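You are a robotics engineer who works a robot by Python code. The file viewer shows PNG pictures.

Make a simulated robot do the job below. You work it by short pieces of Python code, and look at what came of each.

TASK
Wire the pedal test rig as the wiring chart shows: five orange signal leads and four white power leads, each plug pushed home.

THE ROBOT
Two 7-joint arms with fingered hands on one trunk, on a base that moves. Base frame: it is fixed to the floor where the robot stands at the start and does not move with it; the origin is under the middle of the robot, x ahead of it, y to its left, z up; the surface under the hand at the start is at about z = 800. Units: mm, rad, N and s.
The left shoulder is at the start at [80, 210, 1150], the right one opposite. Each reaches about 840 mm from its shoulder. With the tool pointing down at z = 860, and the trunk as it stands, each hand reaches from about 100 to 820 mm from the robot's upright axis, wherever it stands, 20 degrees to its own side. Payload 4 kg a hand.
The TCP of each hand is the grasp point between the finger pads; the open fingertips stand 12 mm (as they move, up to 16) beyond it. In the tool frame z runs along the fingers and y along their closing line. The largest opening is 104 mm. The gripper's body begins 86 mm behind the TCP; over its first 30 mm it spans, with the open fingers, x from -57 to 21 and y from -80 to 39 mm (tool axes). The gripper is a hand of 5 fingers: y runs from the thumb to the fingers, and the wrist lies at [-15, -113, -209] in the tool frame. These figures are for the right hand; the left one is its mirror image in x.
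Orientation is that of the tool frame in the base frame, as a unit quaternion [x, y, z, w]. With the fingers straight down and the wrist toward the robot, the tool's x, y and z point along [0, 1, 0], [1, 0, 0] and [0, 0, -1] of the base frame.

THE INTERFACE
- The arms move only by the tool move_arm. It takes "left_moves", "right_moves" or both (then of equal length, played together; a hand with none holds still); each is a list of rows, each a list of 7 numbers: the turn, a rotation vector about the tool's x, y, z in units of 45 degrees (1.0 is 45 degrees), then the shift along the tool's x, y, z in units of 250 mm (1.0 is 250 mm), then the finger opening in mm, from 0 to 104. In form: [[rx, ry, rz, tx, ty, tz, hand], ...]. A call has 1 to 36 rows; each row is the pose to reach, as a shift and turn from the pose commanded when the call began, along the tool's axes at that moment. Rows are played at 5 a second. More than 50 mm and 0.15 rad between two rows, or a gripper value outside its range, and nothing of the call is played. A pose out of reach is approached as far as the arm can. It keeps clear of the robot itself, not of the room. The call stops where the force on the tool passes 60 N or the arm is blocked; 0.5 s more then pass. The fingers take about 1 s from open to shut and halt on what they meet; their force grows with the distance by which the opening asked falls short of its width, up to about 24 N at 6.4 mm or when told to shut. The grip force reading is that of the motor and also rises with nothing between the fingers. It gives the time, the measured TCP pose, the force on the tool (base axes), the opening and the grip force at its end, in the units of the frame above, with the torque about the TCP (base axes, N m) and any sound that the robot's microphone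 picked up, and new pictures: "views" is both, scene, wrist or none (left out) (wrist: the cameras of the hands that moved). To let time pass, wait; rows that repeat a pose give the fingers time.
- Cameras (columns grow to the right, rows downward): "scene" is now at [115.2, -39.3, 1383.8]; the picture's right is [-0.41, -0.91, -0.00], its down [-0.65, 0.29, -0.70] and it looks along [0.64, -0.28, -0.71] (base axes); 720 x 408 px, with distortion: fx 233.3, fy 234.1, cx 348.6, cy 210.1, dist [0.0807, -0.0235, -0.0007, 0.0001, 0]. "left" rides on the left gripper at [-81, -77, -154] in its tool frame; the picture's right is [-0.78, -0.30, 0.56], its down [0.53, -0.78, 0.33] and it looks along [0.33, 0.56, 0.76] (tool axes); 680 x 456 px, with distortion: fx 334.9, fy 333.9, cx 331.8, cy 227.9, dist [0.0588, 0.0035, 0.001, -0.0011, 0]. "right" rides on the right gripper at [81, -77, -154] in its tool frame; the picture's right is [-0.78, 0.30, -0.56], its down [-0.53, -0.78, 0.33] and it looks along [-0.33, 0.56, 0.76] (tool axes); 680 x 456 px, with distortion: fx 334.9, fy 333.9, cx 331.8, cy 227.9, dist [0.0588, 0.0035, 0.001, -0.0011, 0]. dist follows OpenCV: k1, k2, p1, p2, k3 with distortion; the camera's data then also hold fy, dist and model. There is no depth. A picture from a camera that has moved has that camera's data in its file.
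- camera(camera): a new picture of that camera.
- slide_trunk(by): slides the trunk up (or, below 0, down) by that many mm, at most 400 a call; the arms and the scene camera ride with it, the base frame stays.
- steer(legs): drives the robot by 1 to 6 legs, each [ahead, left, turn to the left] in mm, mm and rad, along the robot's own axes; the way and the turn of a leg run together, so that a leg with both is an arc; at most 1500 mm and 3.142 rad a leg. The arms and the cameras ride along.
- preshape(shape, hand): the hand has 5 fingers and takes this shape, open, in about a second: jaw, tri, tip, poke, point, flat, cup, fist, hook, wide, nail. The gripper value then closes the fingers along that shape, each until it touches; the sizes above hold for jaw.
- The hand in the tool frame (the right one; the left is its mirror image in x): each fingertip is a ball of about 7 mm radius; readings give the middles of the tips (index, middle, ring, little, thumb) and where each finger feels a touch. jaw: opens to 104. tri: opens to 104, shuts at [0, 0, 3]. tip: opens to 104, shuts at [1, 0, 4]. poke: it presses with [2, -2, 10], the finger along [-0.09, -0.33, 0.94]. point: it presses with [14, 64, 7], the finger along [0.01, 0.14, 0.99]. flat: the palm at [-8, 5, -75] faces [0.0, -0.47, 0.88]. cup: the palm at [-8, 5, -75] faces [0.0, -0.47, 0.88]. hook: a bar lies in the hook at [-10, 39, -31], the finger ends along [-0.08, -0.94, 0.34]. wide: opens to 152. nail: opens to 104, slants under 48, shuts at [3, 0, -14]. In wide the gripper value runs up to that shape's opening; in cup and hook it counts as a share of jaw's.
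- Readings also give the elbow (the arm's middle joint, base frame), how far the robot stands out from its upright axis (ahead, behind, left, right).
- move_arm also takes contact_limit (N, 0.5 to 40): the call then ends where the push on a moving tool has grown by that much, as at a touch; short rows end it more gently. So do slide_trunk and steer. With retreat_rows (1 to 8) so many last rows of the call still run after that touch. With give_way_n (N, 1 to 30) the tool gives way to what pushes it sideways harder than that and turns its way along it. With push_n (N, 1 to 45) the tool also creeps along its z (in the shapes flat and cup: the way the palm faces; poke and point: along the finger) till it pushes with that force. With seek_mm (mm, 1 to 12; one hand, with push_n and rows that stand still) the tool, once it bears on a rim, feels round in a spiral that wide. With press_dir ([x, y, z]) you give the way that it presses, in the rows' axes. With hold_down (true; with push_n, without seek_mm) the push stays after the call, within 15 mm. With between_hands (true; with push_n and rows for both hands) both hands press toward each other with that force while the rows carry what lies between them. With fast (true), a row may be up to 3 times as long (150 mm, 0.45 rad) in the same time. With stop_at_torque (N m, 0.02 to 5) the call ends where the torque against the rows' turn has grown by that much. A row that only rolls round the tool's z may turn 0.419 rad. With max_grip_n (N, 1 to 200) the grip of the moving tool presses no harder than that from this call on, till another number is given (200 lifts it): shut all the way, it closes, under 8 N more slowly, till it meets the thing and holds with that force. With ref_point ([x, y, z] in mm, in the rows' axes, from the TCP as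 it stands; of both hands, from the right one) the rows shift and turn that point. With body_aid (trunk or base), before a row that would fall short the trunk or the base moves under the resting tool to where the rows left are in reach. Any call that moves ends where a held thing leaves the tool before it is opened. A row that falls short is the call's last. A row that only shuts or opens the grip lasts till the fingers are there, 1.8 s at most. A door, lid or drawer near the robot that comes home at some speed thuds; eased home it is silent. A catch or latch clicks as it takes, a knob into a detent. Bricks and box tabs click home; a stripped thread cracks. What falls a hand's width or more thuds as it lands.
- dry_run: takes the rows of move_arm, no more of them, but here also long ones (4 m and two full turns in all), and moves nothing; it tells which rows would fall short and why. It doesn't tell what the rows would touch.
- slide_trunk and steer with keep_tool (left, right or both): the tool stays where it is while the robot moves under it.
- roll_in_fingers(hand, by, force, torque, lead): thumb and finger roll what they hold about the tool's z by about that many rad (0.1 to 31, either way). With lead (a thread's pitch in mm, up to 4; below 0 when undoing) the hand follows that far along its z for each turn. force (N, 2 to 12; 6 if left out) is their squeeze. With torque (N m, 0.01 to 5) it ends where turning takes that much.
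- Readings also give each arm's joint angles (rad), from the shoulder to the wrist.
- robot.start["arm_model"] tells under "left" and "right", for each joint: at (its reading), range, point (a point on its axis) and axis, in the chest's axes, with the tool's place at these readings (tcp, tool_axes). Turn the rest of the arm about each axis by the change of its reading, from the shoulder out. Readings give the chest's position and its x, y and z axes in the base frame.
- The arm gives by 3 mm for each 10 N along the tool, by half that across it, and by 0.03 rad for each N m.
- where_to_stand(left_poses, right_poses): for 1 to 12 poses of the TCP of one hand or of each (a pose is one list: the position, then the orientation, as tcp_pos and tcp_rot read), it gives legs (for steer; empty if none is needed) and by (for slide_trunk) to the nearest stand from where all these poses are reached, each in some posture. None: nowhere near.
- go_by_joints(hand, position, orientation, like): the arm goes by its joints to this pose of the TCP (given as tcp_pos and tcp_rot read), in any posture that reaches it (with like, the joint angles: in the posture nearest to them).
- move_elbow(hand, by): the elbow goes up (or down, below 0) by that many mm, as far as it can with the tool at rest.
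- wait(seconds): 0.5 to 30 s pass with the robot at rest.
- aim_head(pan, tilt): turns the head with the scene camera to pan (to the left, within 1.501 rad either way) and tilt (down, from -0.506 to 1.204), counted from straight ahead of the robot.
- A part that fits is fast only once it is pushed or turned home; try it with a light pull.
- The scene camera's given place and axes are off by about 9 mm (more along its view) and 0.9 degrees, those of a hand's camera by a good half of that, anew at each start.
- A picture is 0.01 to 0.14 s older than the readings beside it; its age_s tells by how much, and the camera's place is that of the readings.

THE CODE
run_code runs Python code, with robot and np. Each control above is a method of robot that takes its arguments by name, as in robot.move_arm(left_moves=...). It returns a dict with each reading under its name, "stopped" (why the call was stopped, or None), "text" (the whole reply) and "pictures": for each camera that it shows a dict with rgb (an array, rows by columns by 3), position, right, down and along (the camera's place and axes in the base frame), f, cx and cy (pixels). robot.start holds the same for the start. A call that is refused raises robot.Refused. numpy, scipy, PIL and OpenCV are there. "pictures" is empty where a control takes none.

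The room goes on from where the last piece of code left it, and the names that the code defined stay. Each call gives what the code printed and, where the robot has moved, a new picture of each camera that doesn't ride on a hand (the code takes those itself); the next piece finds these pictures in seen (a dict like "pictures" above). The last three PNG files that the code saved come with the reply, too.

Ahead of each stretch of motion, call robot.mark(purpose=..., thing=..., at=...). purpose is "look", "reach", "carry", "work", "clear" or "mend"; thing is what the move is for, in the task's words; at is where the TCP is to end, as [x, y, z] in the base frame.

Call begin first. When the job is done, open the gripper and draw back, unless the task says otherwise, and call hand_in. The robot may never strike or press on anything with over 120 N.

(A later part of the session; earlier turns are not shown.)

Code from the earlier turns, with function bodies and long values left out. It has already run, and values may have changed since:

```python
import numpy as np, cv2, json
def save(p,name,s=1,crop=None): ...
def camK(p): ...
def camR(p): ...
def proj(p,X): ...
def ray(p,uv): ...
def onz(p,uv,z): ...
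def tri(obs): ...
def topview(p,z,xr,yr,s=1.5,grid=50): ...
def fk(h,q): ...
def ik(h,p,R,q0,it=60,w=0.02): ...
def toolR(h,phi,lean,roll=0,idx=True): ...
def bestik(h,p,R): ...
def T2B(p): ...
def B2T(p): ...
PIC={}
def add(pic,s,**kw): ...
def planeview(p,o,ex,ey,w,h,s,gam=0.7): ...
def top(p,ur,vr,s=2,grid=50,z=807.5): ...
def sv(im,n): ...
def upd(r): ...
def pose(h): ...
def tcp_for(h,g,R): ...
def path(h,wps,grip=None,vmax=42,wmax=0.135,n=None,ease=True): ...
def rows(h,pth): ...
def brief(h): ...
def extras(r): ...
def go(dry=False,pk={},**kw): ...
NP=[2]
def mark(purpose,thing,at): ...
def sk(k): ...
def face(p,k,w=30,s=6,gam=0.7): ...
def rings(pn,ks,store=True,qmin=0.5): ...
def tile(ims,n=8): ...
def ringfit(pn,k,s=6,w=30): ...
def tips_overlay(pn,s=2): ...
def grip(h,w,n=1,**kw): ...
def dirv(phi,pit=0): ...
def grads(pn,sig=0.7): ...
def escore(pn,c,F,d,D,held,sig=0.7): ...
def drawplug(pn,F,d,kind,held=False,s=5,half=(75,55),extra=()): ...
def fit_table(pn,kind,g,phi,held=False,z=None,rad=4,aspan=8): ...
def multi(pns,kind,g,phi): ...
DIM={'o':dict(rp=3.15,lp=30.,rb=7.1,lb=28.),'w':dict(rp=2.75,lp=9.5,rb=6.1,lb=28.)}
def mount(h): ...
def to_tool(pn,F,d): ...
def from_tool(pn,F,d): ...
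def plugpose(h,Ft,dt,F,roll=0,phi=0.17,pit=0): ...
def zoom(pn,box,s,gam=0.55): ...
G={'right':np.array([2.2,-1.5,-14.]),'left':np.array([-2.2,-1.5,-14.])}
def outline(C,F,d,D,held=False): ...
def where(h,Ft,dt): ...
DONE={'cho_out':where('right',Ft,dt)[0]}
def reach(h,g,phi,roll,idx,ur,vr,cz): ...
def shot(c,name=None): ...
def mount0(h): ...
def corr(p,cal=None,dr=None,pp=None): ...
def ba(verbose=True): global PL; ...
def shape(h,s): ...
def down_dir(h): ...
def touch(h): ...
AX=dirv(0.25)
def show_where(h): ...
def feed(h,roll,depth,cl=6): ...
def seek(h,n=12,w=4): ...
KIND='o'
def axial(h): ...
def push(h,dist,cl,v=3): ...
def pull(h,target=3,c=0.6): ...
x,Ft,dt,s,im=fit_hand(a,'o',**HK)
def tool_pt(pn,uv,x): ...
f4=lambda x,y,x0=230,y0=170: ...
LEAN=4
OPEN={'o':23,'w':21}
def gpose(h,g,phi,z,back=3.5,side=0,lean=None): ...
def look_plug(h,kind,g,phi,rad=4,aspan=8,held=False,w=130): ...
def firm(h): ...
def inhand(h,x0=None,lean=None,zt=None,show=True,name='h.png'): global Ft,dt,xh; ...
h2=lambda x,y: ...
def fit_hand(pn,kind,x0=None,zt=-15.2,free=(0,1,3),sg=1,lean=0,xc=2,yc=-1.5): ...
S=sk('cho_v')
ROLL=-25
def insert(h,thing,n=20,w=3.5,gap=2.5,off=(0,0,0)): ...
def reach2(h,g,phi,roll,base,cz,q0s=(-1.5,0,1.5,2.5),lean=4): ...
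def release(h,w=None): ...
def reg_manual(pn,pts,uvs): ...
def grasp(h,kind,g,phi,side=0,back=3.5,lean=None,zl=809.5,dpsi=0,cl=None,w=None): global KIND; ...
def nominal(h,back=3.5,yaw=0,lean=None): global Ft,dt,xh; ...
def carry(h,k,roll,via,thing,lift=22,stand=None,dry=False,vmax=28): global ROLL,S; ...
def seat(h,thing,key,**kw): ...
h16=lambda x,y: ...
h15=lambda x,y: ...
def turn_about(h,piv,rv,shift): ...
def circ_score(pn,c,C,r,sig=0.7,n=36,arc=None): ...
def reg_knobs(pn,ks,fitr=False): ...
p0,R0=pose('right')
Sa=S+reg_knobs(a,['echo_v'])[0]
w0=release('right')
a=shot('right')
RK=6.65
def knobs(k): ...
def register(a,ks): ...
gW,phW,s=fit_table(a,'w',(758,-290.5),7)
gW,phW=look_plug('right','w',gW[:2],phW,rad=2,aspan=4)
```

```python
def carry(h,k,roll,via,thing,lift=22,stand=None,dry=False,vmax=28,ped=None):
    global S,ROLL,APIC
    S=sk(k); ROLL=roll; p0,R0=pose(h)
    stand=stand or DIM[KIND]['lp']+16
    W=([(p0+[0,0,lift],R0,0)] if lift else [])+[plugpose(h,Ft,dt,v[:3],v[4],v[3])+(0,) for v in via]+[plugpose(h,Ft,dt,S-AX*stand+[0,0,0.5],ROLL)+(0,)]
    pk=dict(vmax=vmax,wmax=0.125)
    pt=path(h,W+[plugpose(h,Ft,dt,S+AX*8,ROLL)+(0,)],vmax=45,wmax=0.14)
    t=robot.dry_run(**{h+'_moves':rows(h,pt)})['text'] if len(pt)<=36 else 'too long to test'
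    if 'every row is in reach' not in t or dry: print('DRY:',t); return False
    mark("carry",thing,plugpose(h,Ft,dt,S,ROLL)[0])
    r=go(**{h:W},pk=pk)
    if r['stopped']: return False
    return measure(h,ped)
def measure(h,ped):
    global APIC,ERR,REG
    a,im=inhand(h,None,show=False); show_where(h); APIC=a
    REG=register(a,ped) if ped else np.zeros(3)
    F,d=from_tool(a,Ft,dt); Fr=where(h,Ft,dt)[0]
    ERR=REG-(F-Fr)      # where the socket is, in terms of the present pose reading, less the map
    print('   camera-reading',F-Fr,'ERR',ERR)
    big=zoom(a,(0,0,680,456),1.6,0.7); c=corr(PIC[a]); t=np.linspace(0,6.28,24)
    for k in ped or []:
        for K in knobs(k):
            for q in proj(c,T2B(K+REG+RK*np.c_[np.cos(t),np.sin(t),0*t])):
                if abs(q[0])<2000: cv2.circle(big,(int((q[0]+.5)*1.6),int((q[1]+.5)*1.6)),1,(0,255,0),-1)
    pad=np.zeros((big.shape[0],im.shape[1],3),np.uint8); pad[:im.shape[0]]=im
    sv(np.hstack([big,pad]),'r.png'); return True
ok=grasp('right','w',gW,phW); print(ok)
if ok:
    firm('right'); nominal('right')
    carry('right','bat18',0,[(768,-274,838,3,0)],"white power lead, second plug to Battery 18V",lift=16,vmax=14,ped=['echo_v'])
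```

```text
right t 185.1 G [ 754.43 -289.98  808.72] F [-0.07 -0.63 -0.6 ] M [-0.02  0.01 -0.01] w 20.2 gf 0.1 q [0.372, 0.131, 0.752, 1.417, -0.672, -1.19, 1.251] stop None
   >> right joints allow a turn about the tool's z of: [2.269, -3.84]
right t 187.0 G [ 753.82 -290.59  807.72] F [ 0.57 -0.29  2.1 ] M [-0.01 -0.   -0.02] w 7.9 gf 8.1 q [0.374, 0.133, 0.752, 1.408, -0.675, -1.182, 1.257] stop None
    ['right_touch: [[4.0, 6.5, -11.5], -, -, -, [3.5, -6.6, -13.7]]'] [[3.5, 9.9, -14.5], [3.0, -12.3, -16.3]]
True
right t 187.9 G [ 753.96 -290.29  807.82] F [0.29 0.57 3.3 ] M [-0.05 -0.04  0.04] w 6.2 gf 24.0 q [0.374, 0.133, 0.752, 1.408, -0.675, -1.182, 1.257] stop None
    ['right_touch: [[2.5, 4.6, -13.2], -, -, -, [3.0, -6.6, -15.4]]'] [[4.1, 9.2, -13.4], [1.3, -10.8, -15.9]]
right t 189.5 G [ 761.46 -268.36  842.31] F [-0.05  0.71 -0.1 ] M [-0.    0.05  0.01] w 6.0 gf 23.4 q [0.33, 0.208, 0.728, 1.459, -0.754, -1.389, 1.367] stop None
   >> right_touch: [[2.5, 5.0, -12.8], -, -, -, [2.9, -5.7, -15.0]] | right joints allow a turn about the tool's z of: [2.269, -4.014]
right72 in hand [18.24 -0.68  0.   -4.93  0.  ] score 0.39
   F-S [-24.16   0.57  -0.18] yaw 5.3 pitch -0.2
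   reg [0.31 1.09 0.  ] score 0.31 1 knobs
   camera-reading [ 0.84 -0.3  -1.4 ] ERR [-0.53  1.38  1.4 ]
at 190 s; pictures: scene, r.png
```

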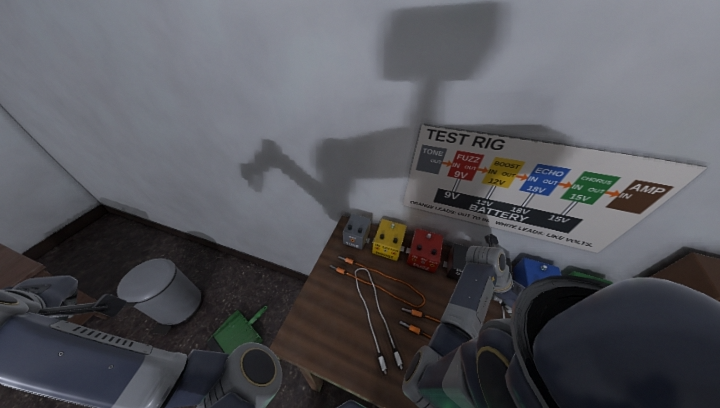

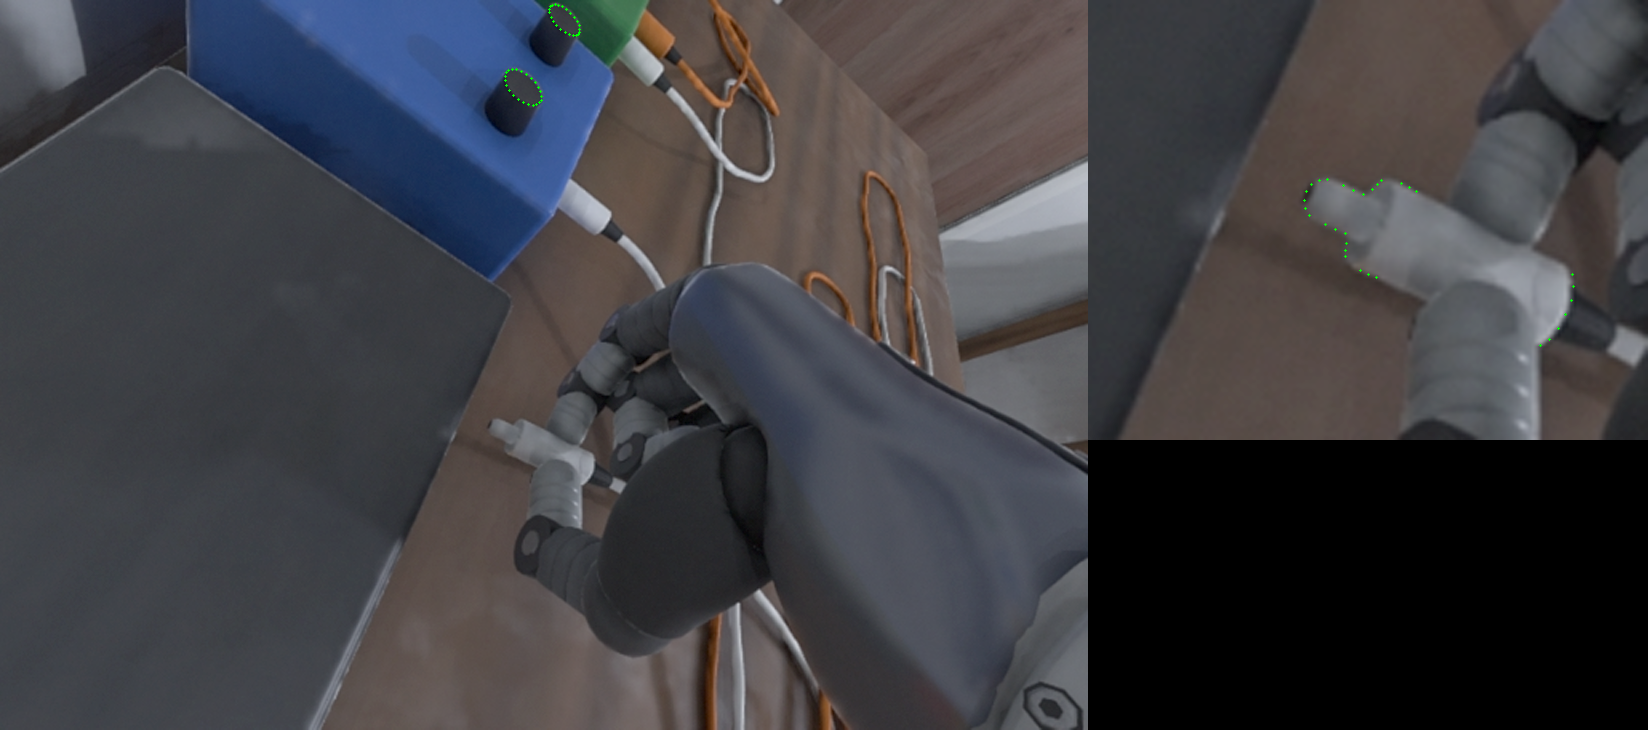

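```python
def seat(h,thing,key,show=True):
    global S
    lp=DIM[KIND]['lp']; T=S+ERR; mark("work",thing,plugpose(h,Ft,dt,S,ROLL)[0])
    d1=2.5 if KIND=='w' else 13
    r=go(**{h:[plugpose(h,Ft,dt,T-AX*(lp+5),ROLL)+(0,),plugpose(h,Ft,dt,T-AX*d1,ROLL)+(0,)]},pk=dict(vmax=4.5),contact_limit=8)
    S=T; e=show_where(h); depth=lp+e[0]+0.15*axial(h); print('   depth %.1f'%depth); sn='snap' in r['text']
    if depth>3 and not sn:
        p,R,_=turn_about(h,G[h],[0,0,-4.5],AX*(-e[0]+9+0.3*axial(h)))
        r=go(**{h:[(p,R,0)]},pk=dict(vmax=3.5),contact_limit=20); show_where(h); sn='snap' in r['text']
    print('SNAP' if sn else 'no snap')
    if sn: check(h); DONE[key]=1
    if show:
        a=shot(h); sv(drawplug(a,sk(key)+REG,AX,KIND,s=5,half=(90,60)),'r.png')
    return sn
def check(h):
    p0,R0=pose(h); f=axial(h)
    go(**{h:[(p0-AX*(3.5-f)*0.72,R0,0)]},pk=dict(vmax=4.5)); show_where(h); print('   pull %.1f N'%axial(h))
seat('right','white plug into Battery 18V','bat18')
```

```text
right t 191.2 G [ 780.   -266.22  842.43] F [-4.11 -0.89  0.6 ] M [-0.   -0.08  0.  ] w 5.9 gf 24.5 q [0.372, 0.321, 0.73, 1.354, -0.831, -1.415, 1.426] stop None
   >> right_touch: [[2.6, 4.5, -12.4], -, -, -, [2.1, -6.4, -14.6]] | right joints allow a turn about the tool's z of: [1.92, -4.189]
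   F-S [-5.09 -0.31 -1.47] yaw 0.1 pitch -0.2
   depth 3.8
right t 192.7 G [ 787.77 -267.07  842.72] F [-12.29  -1.84   0.8 ] M [-0.01 -0.21  0.01] w 6.0 gf 24.5 q [0.401, 0.396, 0.731, 1.269, -0.895, -1.436, 1.497] stop None
   >> right_touch: [[2.1, 5.4, -12.6], -, -, -, [1.5, -6.3, -15.7]] | right joints allow a turn about the tool's z of: [1.745, -4.363] | heard: snap
   F-S [ 2.54 -2.65 -1.2 ] yaw -4.7 pitch -0.3
SNAP
right t 194.1 G [ 785.42 -265.57  842.72] F [2.84 0.1  1.5 ] M [-0.    0.01  0.08] w 5.9 gf 24.2 q [0.384, 0.368, 0.733, 1.307, -0.874, -1.442, 1.492] stop None
   >> right_touch: [[2.2, 4.8, -12.7], -, -, -, [4.9, -5.6, -15.4]] | right joints allow a turn about the tool's z of: [1.92, -4.363]
   F-S [ 0.21 -0.97 -1.08] yaw -4.1 pitch 0.1
   pull 2.8 N
at 194 s; pictures: scene, r.png
```

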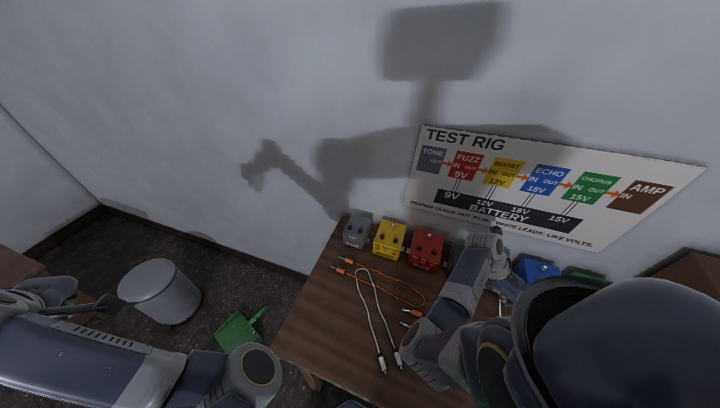

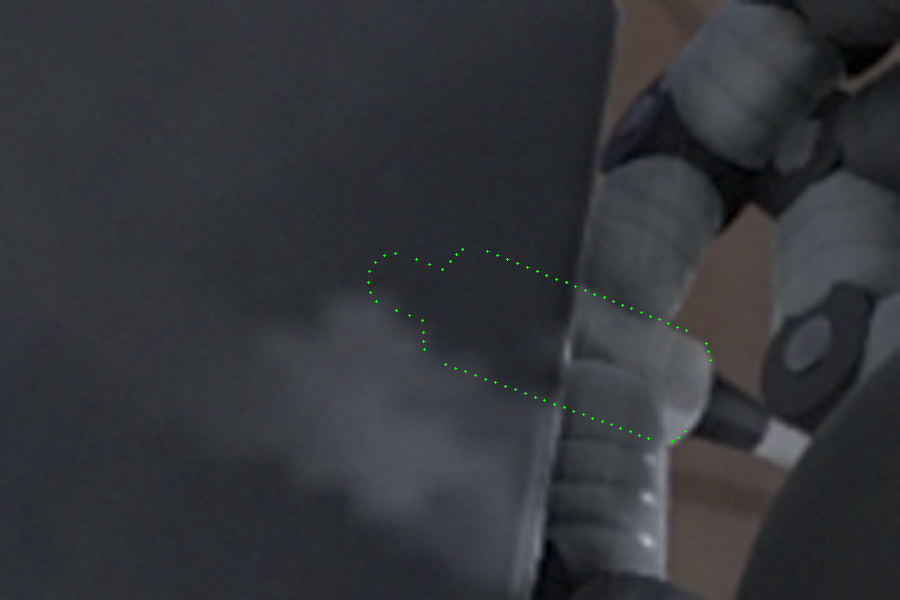

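```python
def reach_to(h,kind,g,phi,via,thing,z=842,rel=True,prev=None,vmax=32,**kw):
    W=[]
    if rel:
        mark("clear",prev or "the plug just seated",pose(h)[0]+[-6,0,22]); W=[release(h)]
    mark("reach",thing,gpose(h,g,phi,806)[0])
    for v in via:
        R=toolR(h,v[3],LEAN,v[4] if len(v)>4 else 0); W.append((tcp_for(h,v[:3],R),R,OPEN[kind]))
    W.append(gpose(h,g,phi,z)+(OPEN[kind],))
    pt=path(h,W+[gpose(h,g,phi,806)+(OPEN[kind],)],vmax=45,wmax=0.14)
    t=robot.dry_run(**{h+'_moves':rows(h,pt)})['text'] if len(pt)<=36 else 'too long to test'
    if 'every row is in reach' not in t: print('DRY:',t); return None
    r=go(**{h:W},pk=dict(vmax=vmax))
    return look_plug(h,kind,g,phi,**kw)
gW,phW=reach_to('right','w',(688,-395),90,[(735,-300,890,20),(695,-390,880,75)],"white power lead of the Chorus, second plug (for Battery 15V)",prev="white plug in Battery 18V",z=850)
a='right%d'%(NP[0]-1); sv(zoom(a,(0,0,680,456),1.5,0.7),'r.png')
```

```text
right t 195.6 G [ 784.98 -266.63  842.92] F [0.11 0.43 0.  ] M [ 0.   -0.02  0.01] w 18.4 gf 0.1 q [0.384, 0.367, 0.733, 1.306, -0.874, -1.443, 1.494] stop None
   >> left_mean force: [-0.04, -0.04, -0.09] | right_mean force: [1.15, -0.17, 0.51] | right joints allow a turn about the tool's z of: [1.92, -4.363]
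   tips [[3.2, 16.9, -13.0], [3.0, -17.3, -15.1]]
right t 199.3 G [ 685.47 -396.68  849.82] F [ 0.06  0.22 -0.1 ] M [0.   0.   0.02] w 20.7 gf 0.1 q [1.196, 0.4, 0.962, 1.354, 0.323, -1.497, -1.326] stop None
   >> right joints allow a turn about the tool's z of: [3.84, -2.094]
right74 plug [ 685.99 -393.69  806.  ] phi 90.2 score 0.68
at 199 s; pictures: scene, a.png, r.png
```

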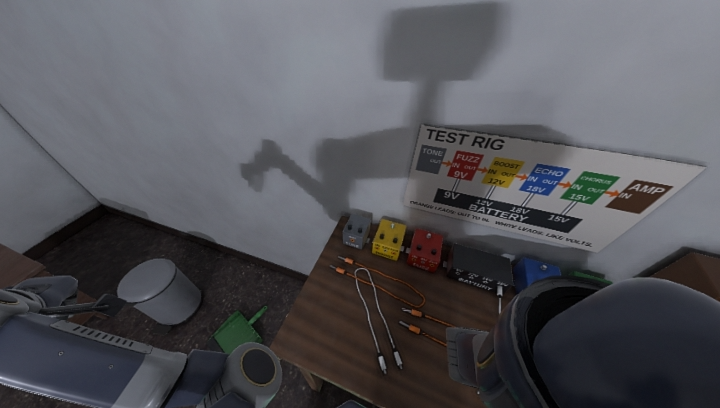

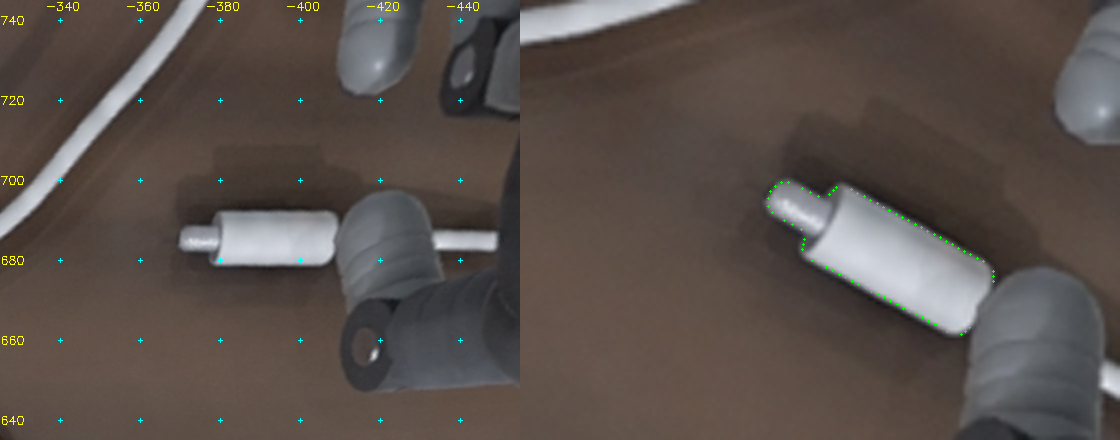

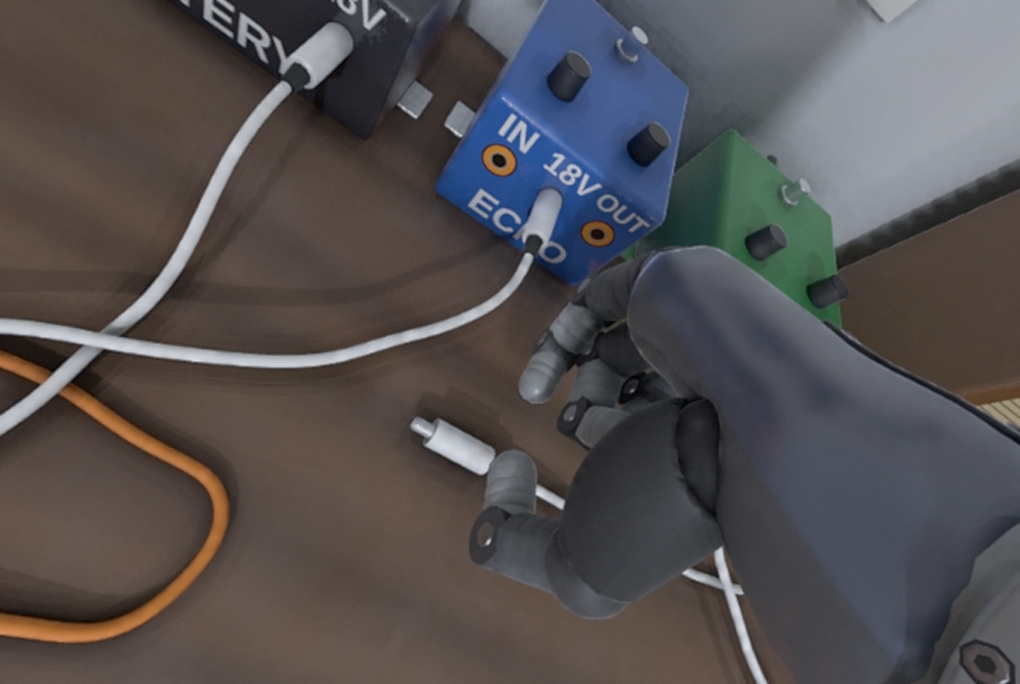

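```python
ok=grasp('right','w',gW,phW); print(ok)
if ok:
    firm('right'); nominal('right',yaw=-3)
    carry('right','bat15',-12,[(680,-350,866,66,0),(685,-245,868,22,-6),(735,-226,852,2,-12)],"white power lead, second plug to Battery 15V",lift=30,ped=['echo_v'])
```

```text
right t 201.0 G [ 687.06 -397.39  807.52] F [-0.51 -0.01  0.1 ] M [-0.   -0.03  0.05] w 20.7 gf 0.1 q [1.22, 0.391, 0.962, 1.222, 0.337, -1.391, -1.4] stop None
   >> right joints allow a turn about the tool's z of: [3.665, -1.571]
right t 203.6 G [ 686.17 -397.28  805.92] F [1.65 0.87 3.  ] M [-0.01 -0.01  0.02] w 7.2 gf 8.4 q [1.225, 0.391, 0.962, 1.211, 0.337, -1.384, -1.407] stop None
    ['right_touch: [[3.7, 5.9, -13.7], -, -, -, [3.2, -6.4, -14.1]]'] [[4.0, 8.7, -13.8], [3.2, -12.4, -15.7]]
True
right t 204.5 G [ 685.46 -397.74  807.12] F [ 0.34 -0.64  3.4 ] M [ 0.08 -0.04 -0.02] w 6.2 gf 24.1 q [1.225, 0.391, 0.962, 1.21, 0.339, -1.382, -1.408] stop None
    ['right_touch: [[3.8, 4.6, -12.7], -, -, -, [3.6, -7.3, -15.6]]'] [[4.0, 8.7, -13.8], [2.8, -11.5, -15.5]]
right t 208.5 G [ 761.41 -226.44  840.8 ] F [ 0.45 -1.13 -0.2 ] M [ 0.01  0.01 -0.01] w 5.1 gf 24.1 q [0.679, 0.173, 0.016, 1.354, -0.859, -1.588, 1.745] stop None
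   >> right_touch: [[2.6, 3.8, -13.7], -, -, -, [3.5, -7.1, -14.7]] | right joints allow a turn about the tool's z of: [1.745, -4.363]
right75 in hand [20.21 -0.48  0.    0.35  0.  ] score 0.36
   F-S [-22.03   1.25  -1.67] yaw -3.2 pitch 0.3
   reg [ 0.65 -0.59 -0.17] score 0.23 2 knobs
   camera-reading [ 0.4  -1.12 -0.5 ] ERR [0.25 0.53 0.33]
at 208 s; pictures: scene, r.png
```

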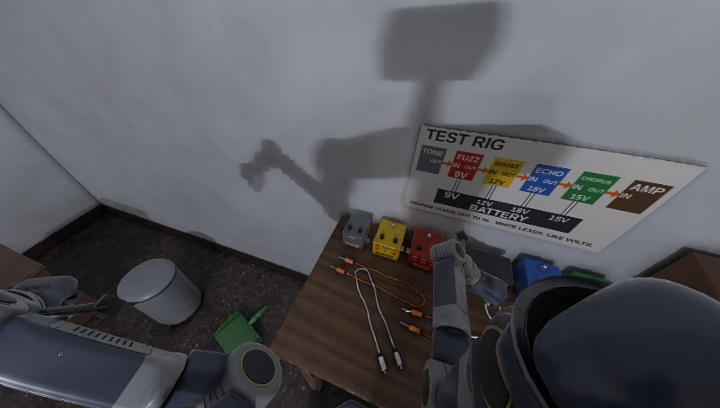

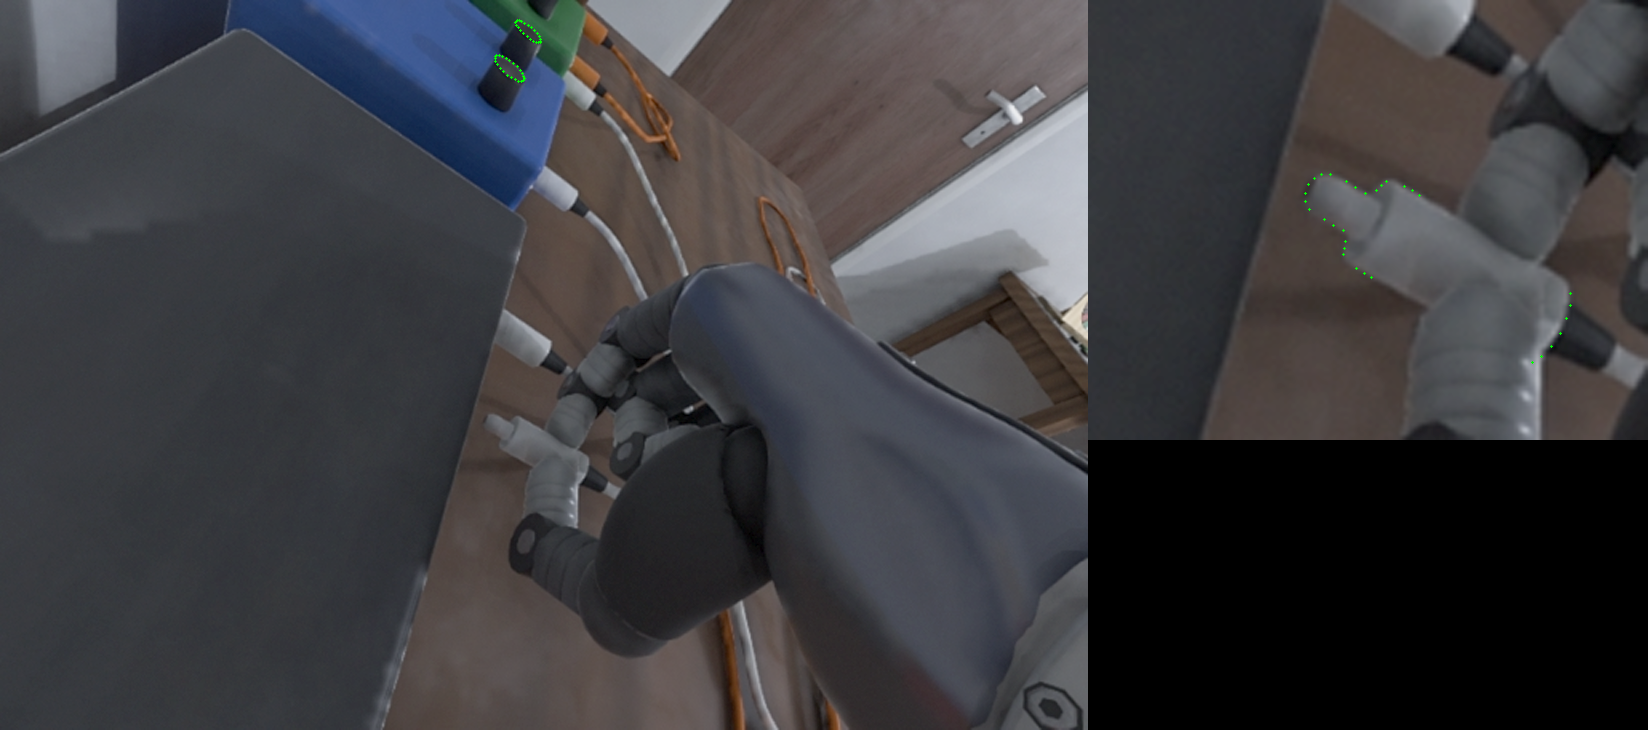

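```python
seat('right','white plug into Battery 15V','bat15')
b=shot('scene'); sv(top(PIC[b],(400,840),(-330,300),2,50),'b.png')
```

```text
right t 210.1 G [ 777.04 -228.27  842.  ] F [-4.55  0.24  0.7 ] M [-0.02 -0.09  0.05] w 5.0 gf 23.6 q [0.691, 0.206, 0.019, 1.321, -0.862, -1.538, 1.693] stop None
   >> right_touch: [[3.1, 3.5, -13.4], -, -, -, [2.7, -6.4, -14.4]] | right joints allow a turn about the tool's z of: [1.745, -4.538]
   F-S [-6.66  0.07 -0.85] yaw 0.1 pitch 0.2
   depth 2.2
no snap
at 210 s; pictures: scene, r.png, b.png
```

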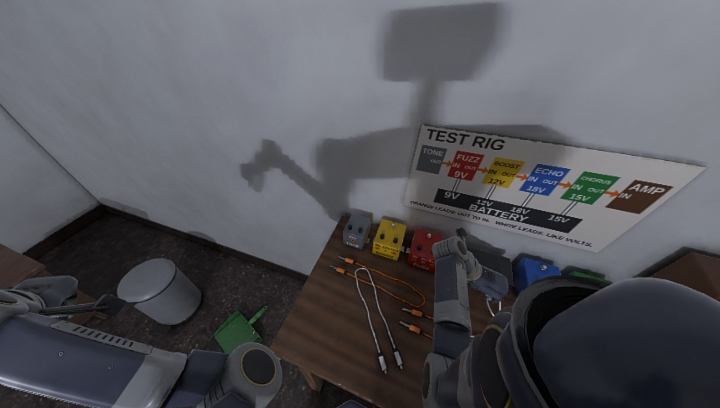

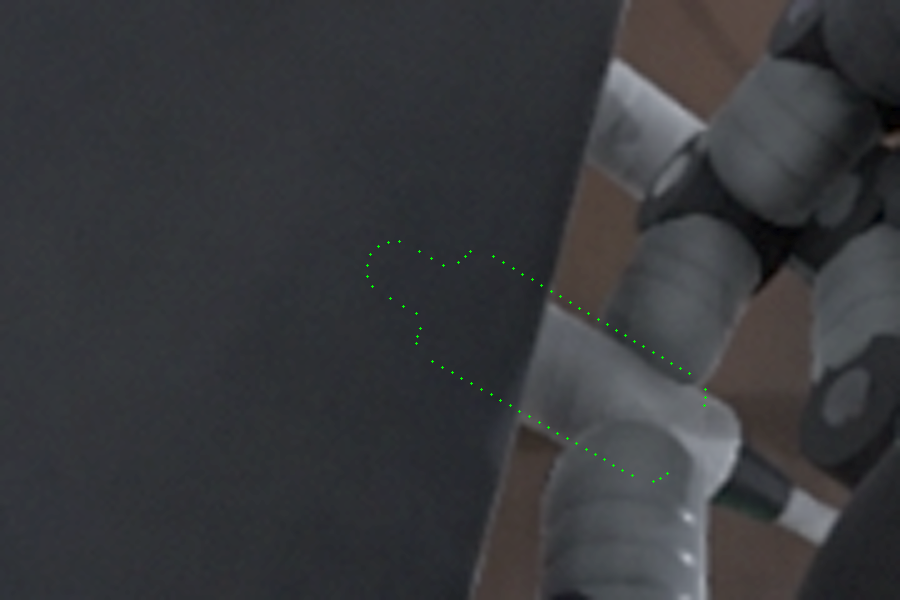

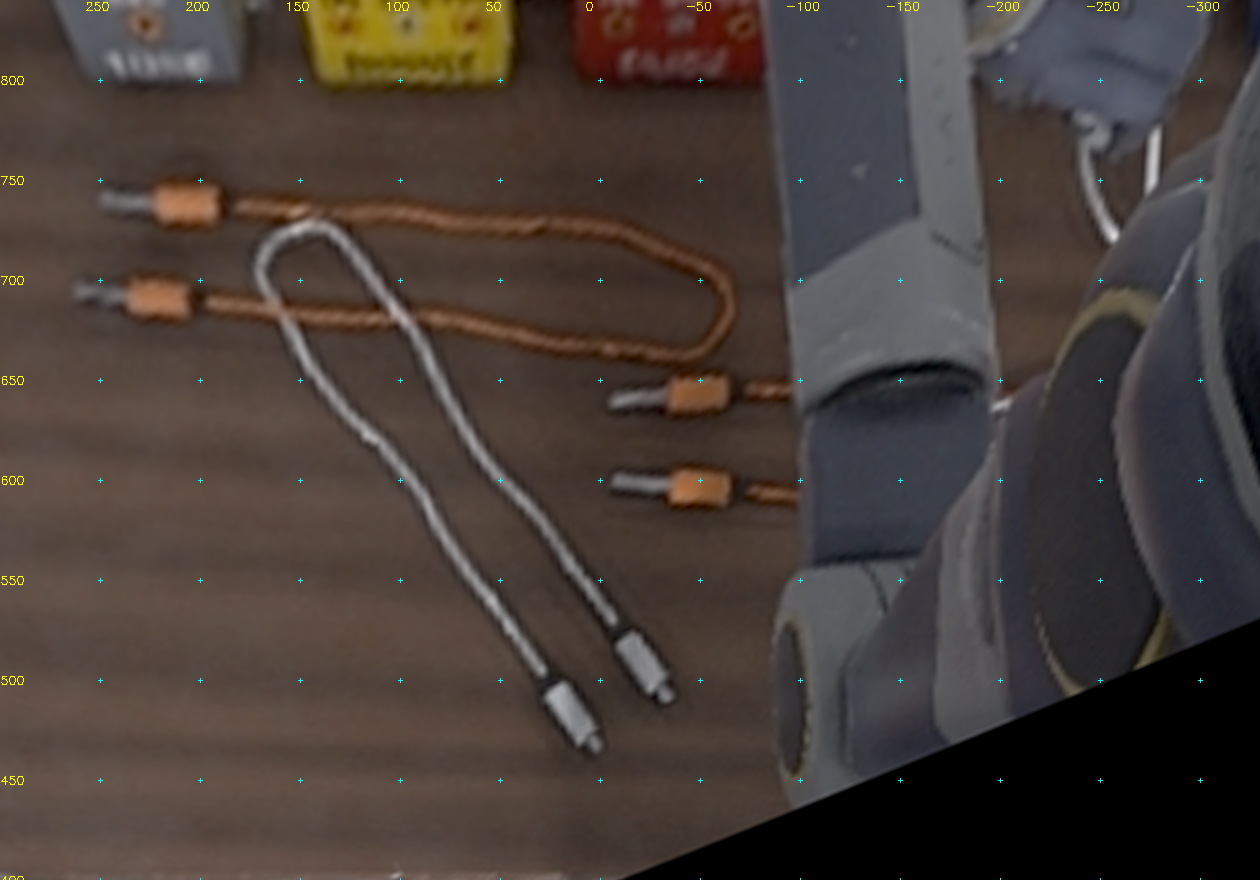

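```python
def home(h,key,extra=(0,0,0),over=9):
    e=where(h,Ft,dt)[0]-S
    p,R,_=turn_about(h,G[h],[0,0,-4.5],AX*(-e[0]+over+0.3*axial(h))+np.array(extra,float))
    r=go(**{h:[(p,R,0)]},pk=dict(vmax=3.5),contact_limit=20); show_where(h); sn='snap' in r['text']
    print('SNAP' if sn else 'no snap')
    if sn: check(h); DONE[key]=1
    a=shot(h); sv(drawplug(a,sk(key)+REG,AX,KIND,s=5,half=(90,60)),'r.png'); return sn
home('right','bat15')
```

```text
right t 211.6 G [ 784.29 -230.57  841.39] F [-20.04  -0.55   2.1 ] M [ 0.   -0.31  0.06] w 4.5 gf 23.6 q [0.684, 0.281, 0.031, 1.229, -0.864, -1.587, 1.751] stop None
   >> right_touch: [[1.6, 4.0, -12.7], -, -, -, [0.5, -5.7, -13.1]] | right joints allow a turn about the tool's z of: [1.571, -4.712]
   F-S [ 0.58 -3.87 -1.56] yaw -4.6 pitch -0.1
no snap
at 212 s; pictures: scene, r.png
```

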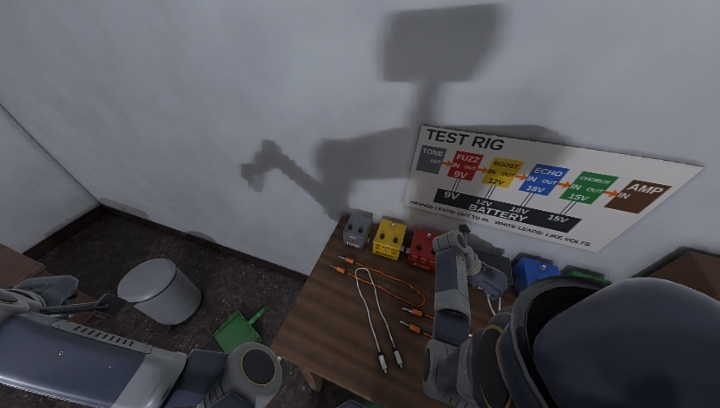

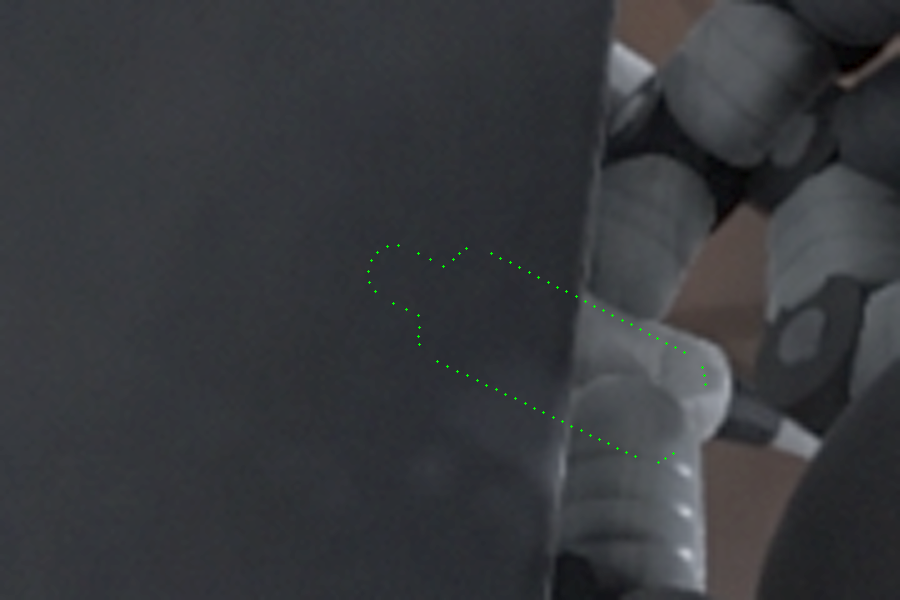

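```python
p0,R0=pose('right')
r=go(right=[(p0+[-6,2.5,0],R0,0),(p0+[-1.5,3.2,0],R0,0)],pk=dict(vmax=1.6)); show_where('right')
a=shot('right'); sv(drawplug(a,sk('bat15')+REG,AX,KIND,s=5,half=(90,60)),'r.png')
```

```text
right t 214.0 G [ 789.28 -227.75  842.29] F [-12.05  -1.99   1.9 ] M [ 0.06 -0.2  -0.03] w 4.4 gf 23.8 q [0.677, 0.286, 0.031, 1.227, -0.862, -1.592, 1.756] stop None
   >> right_touch: [[3.4, 5.4, -14.0], -, -, -, [-0.7, -6.0, -14.2]] | right joints allow a turn about the tool's z of: [1.571, -4.712] | heard: snap
   F-S [ 5.57 -1.   -0.62] yaw -4.4 pitch 0.0
at 214 s; pictures: scene, r.png
```

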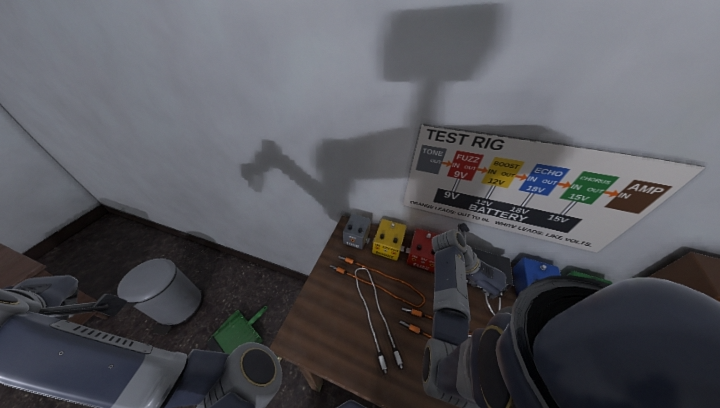

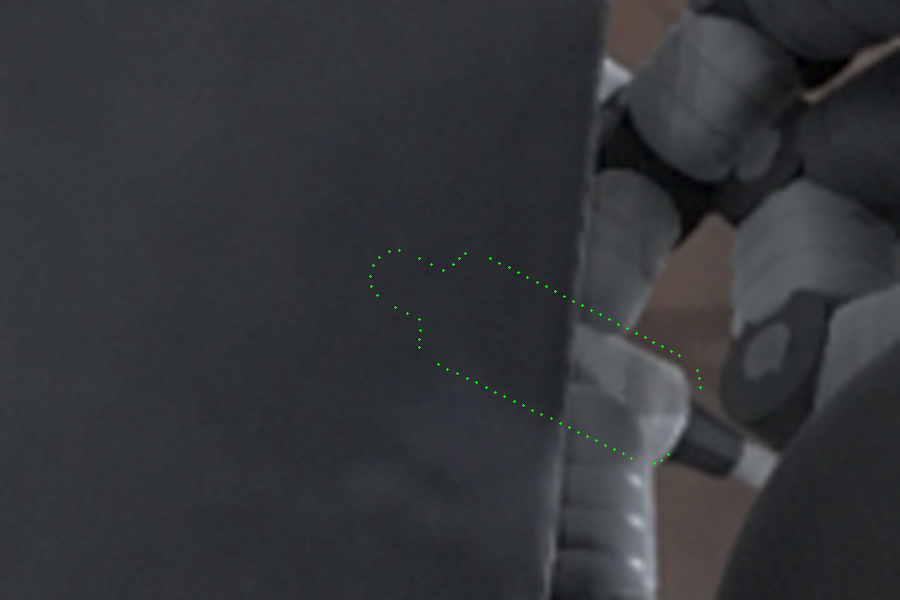

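```python
check('right'); DONE['bat15']=1
gO,phO=reach_to('right','o',(597,-49),88,[(725,-185,890,18,-4),(620,-70,885,72)],"orange signal lead, first plug (for Fuzz OUT)",prev="white plug in Battery 15V",z=848)
a='right%d'%(NP[0]-1); sv(zoom(a,(0,0,680,456),1.5,0.7),'r.png')
```

```text
right t 215.5 G [ 787.35 -227.35  842.71] F [ 4.04 -2.6   0.3 ] M [ 0.04  0.02 -0.05] w 4.6 gf 23.9 q [0.674, 0.264, 0.03, 1.262, -0.862, -1.592, 1.751] stop None
   >> right_touch: [[2.8, 5.3, -13.8], -, -, -, [1.4, -6.2, -14.2]] | right joints allow a turn about the tool's z of: [1.571, -4.712]
   F-S [ 3.64 -0.47 -0.11] yaw -4.0 pitch 0.3
   pull 4.0 N
right t 217.6 G [ 787.62 -227.09  843.01] F [-0.36  0.74 -0.1 ] M [0.01 0.03 0.02] w 18.5 gf 0.0 q [0.674, 0.267, 0.03, 1.257, -0.86, -1.592, 1.749] stop None
   >> left_mean force: [-0.22, -0.01, 0.09] | right_mean force: [0.44, -0.96, 0.14] | right joints allow a turn about the tool's z of: [1.571, -4.712]
   tips [[2.9, 17.2, -13.1], [2.2, -17.2, -14.9]]
right t 221.5 G [592.31 -50.13 846.21] F [ 0.65 -0.17  0.4 ] M [-0.06 -0.05 -0.01] w 22.0 gf 0.0 q [0.168, -0.74, 0.073, 2.075, -0.37, -0.794, 0.824] stop None
   >> right joints allow a turn about the tool's z of: [0.175, -0.873]
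right80 plug [596.32 -52.01 806.8 ] phi 85.6 score 0.49
at 221 s; pictures: scene, a.png, r.png
```

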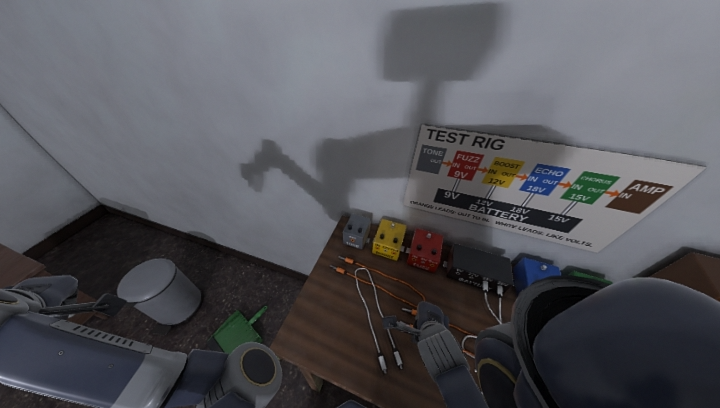

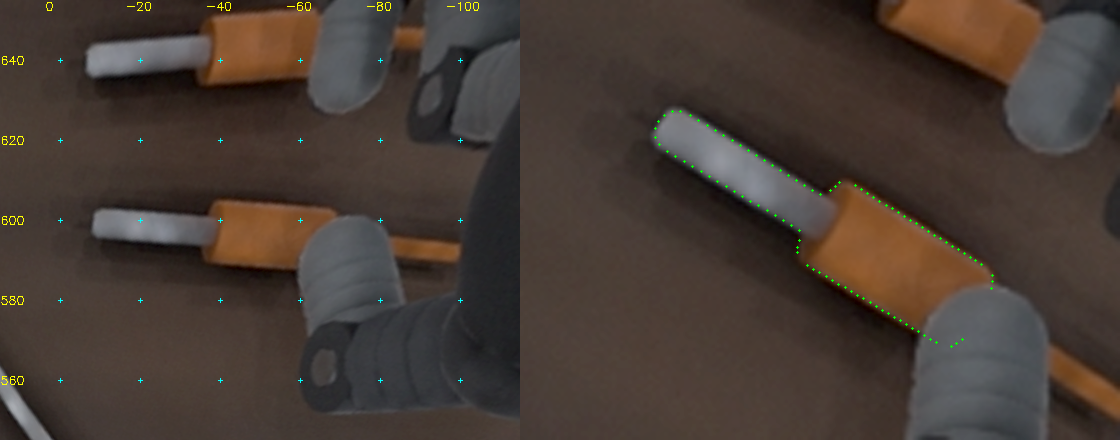

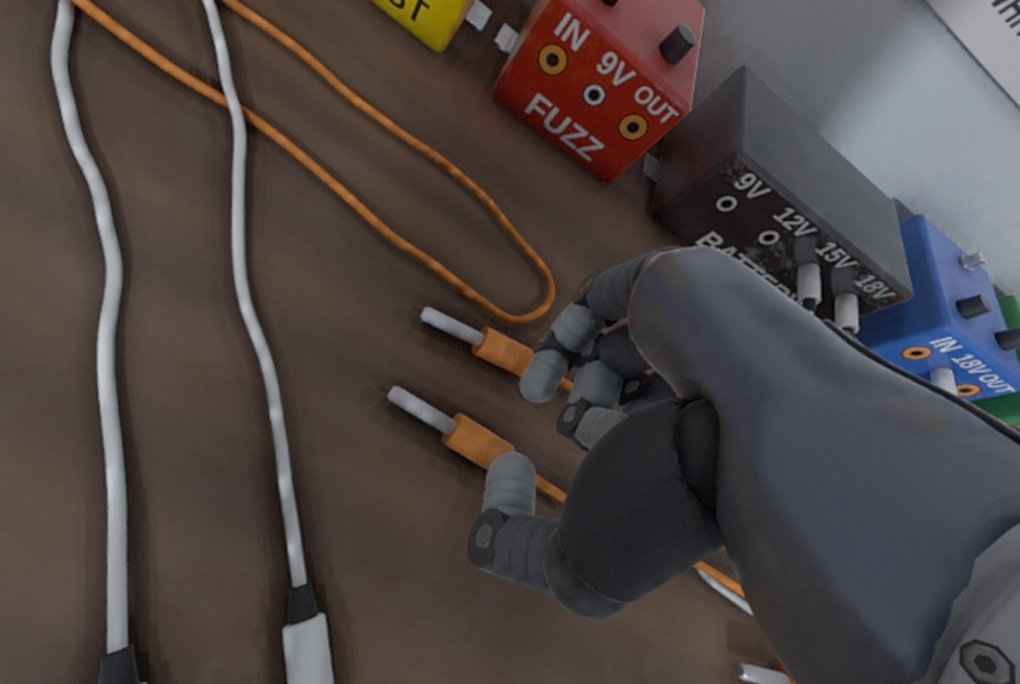

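```python
import inspect
print(OPEN)
a=shot('right'); b=shot('scene')
sv(zoom(a,(0,0,680,456),2,0.7),'a.png')
sv(top(PIC[b],(380,900),(-300,320),2,50),'b.png')
sv(top(PIC[a],(480,800),(-250,100),3,50),'c.png')
```

```text
{'o': 23, 'w': 21}
at 221 s; pictures: a.png, b.png, c.png
```

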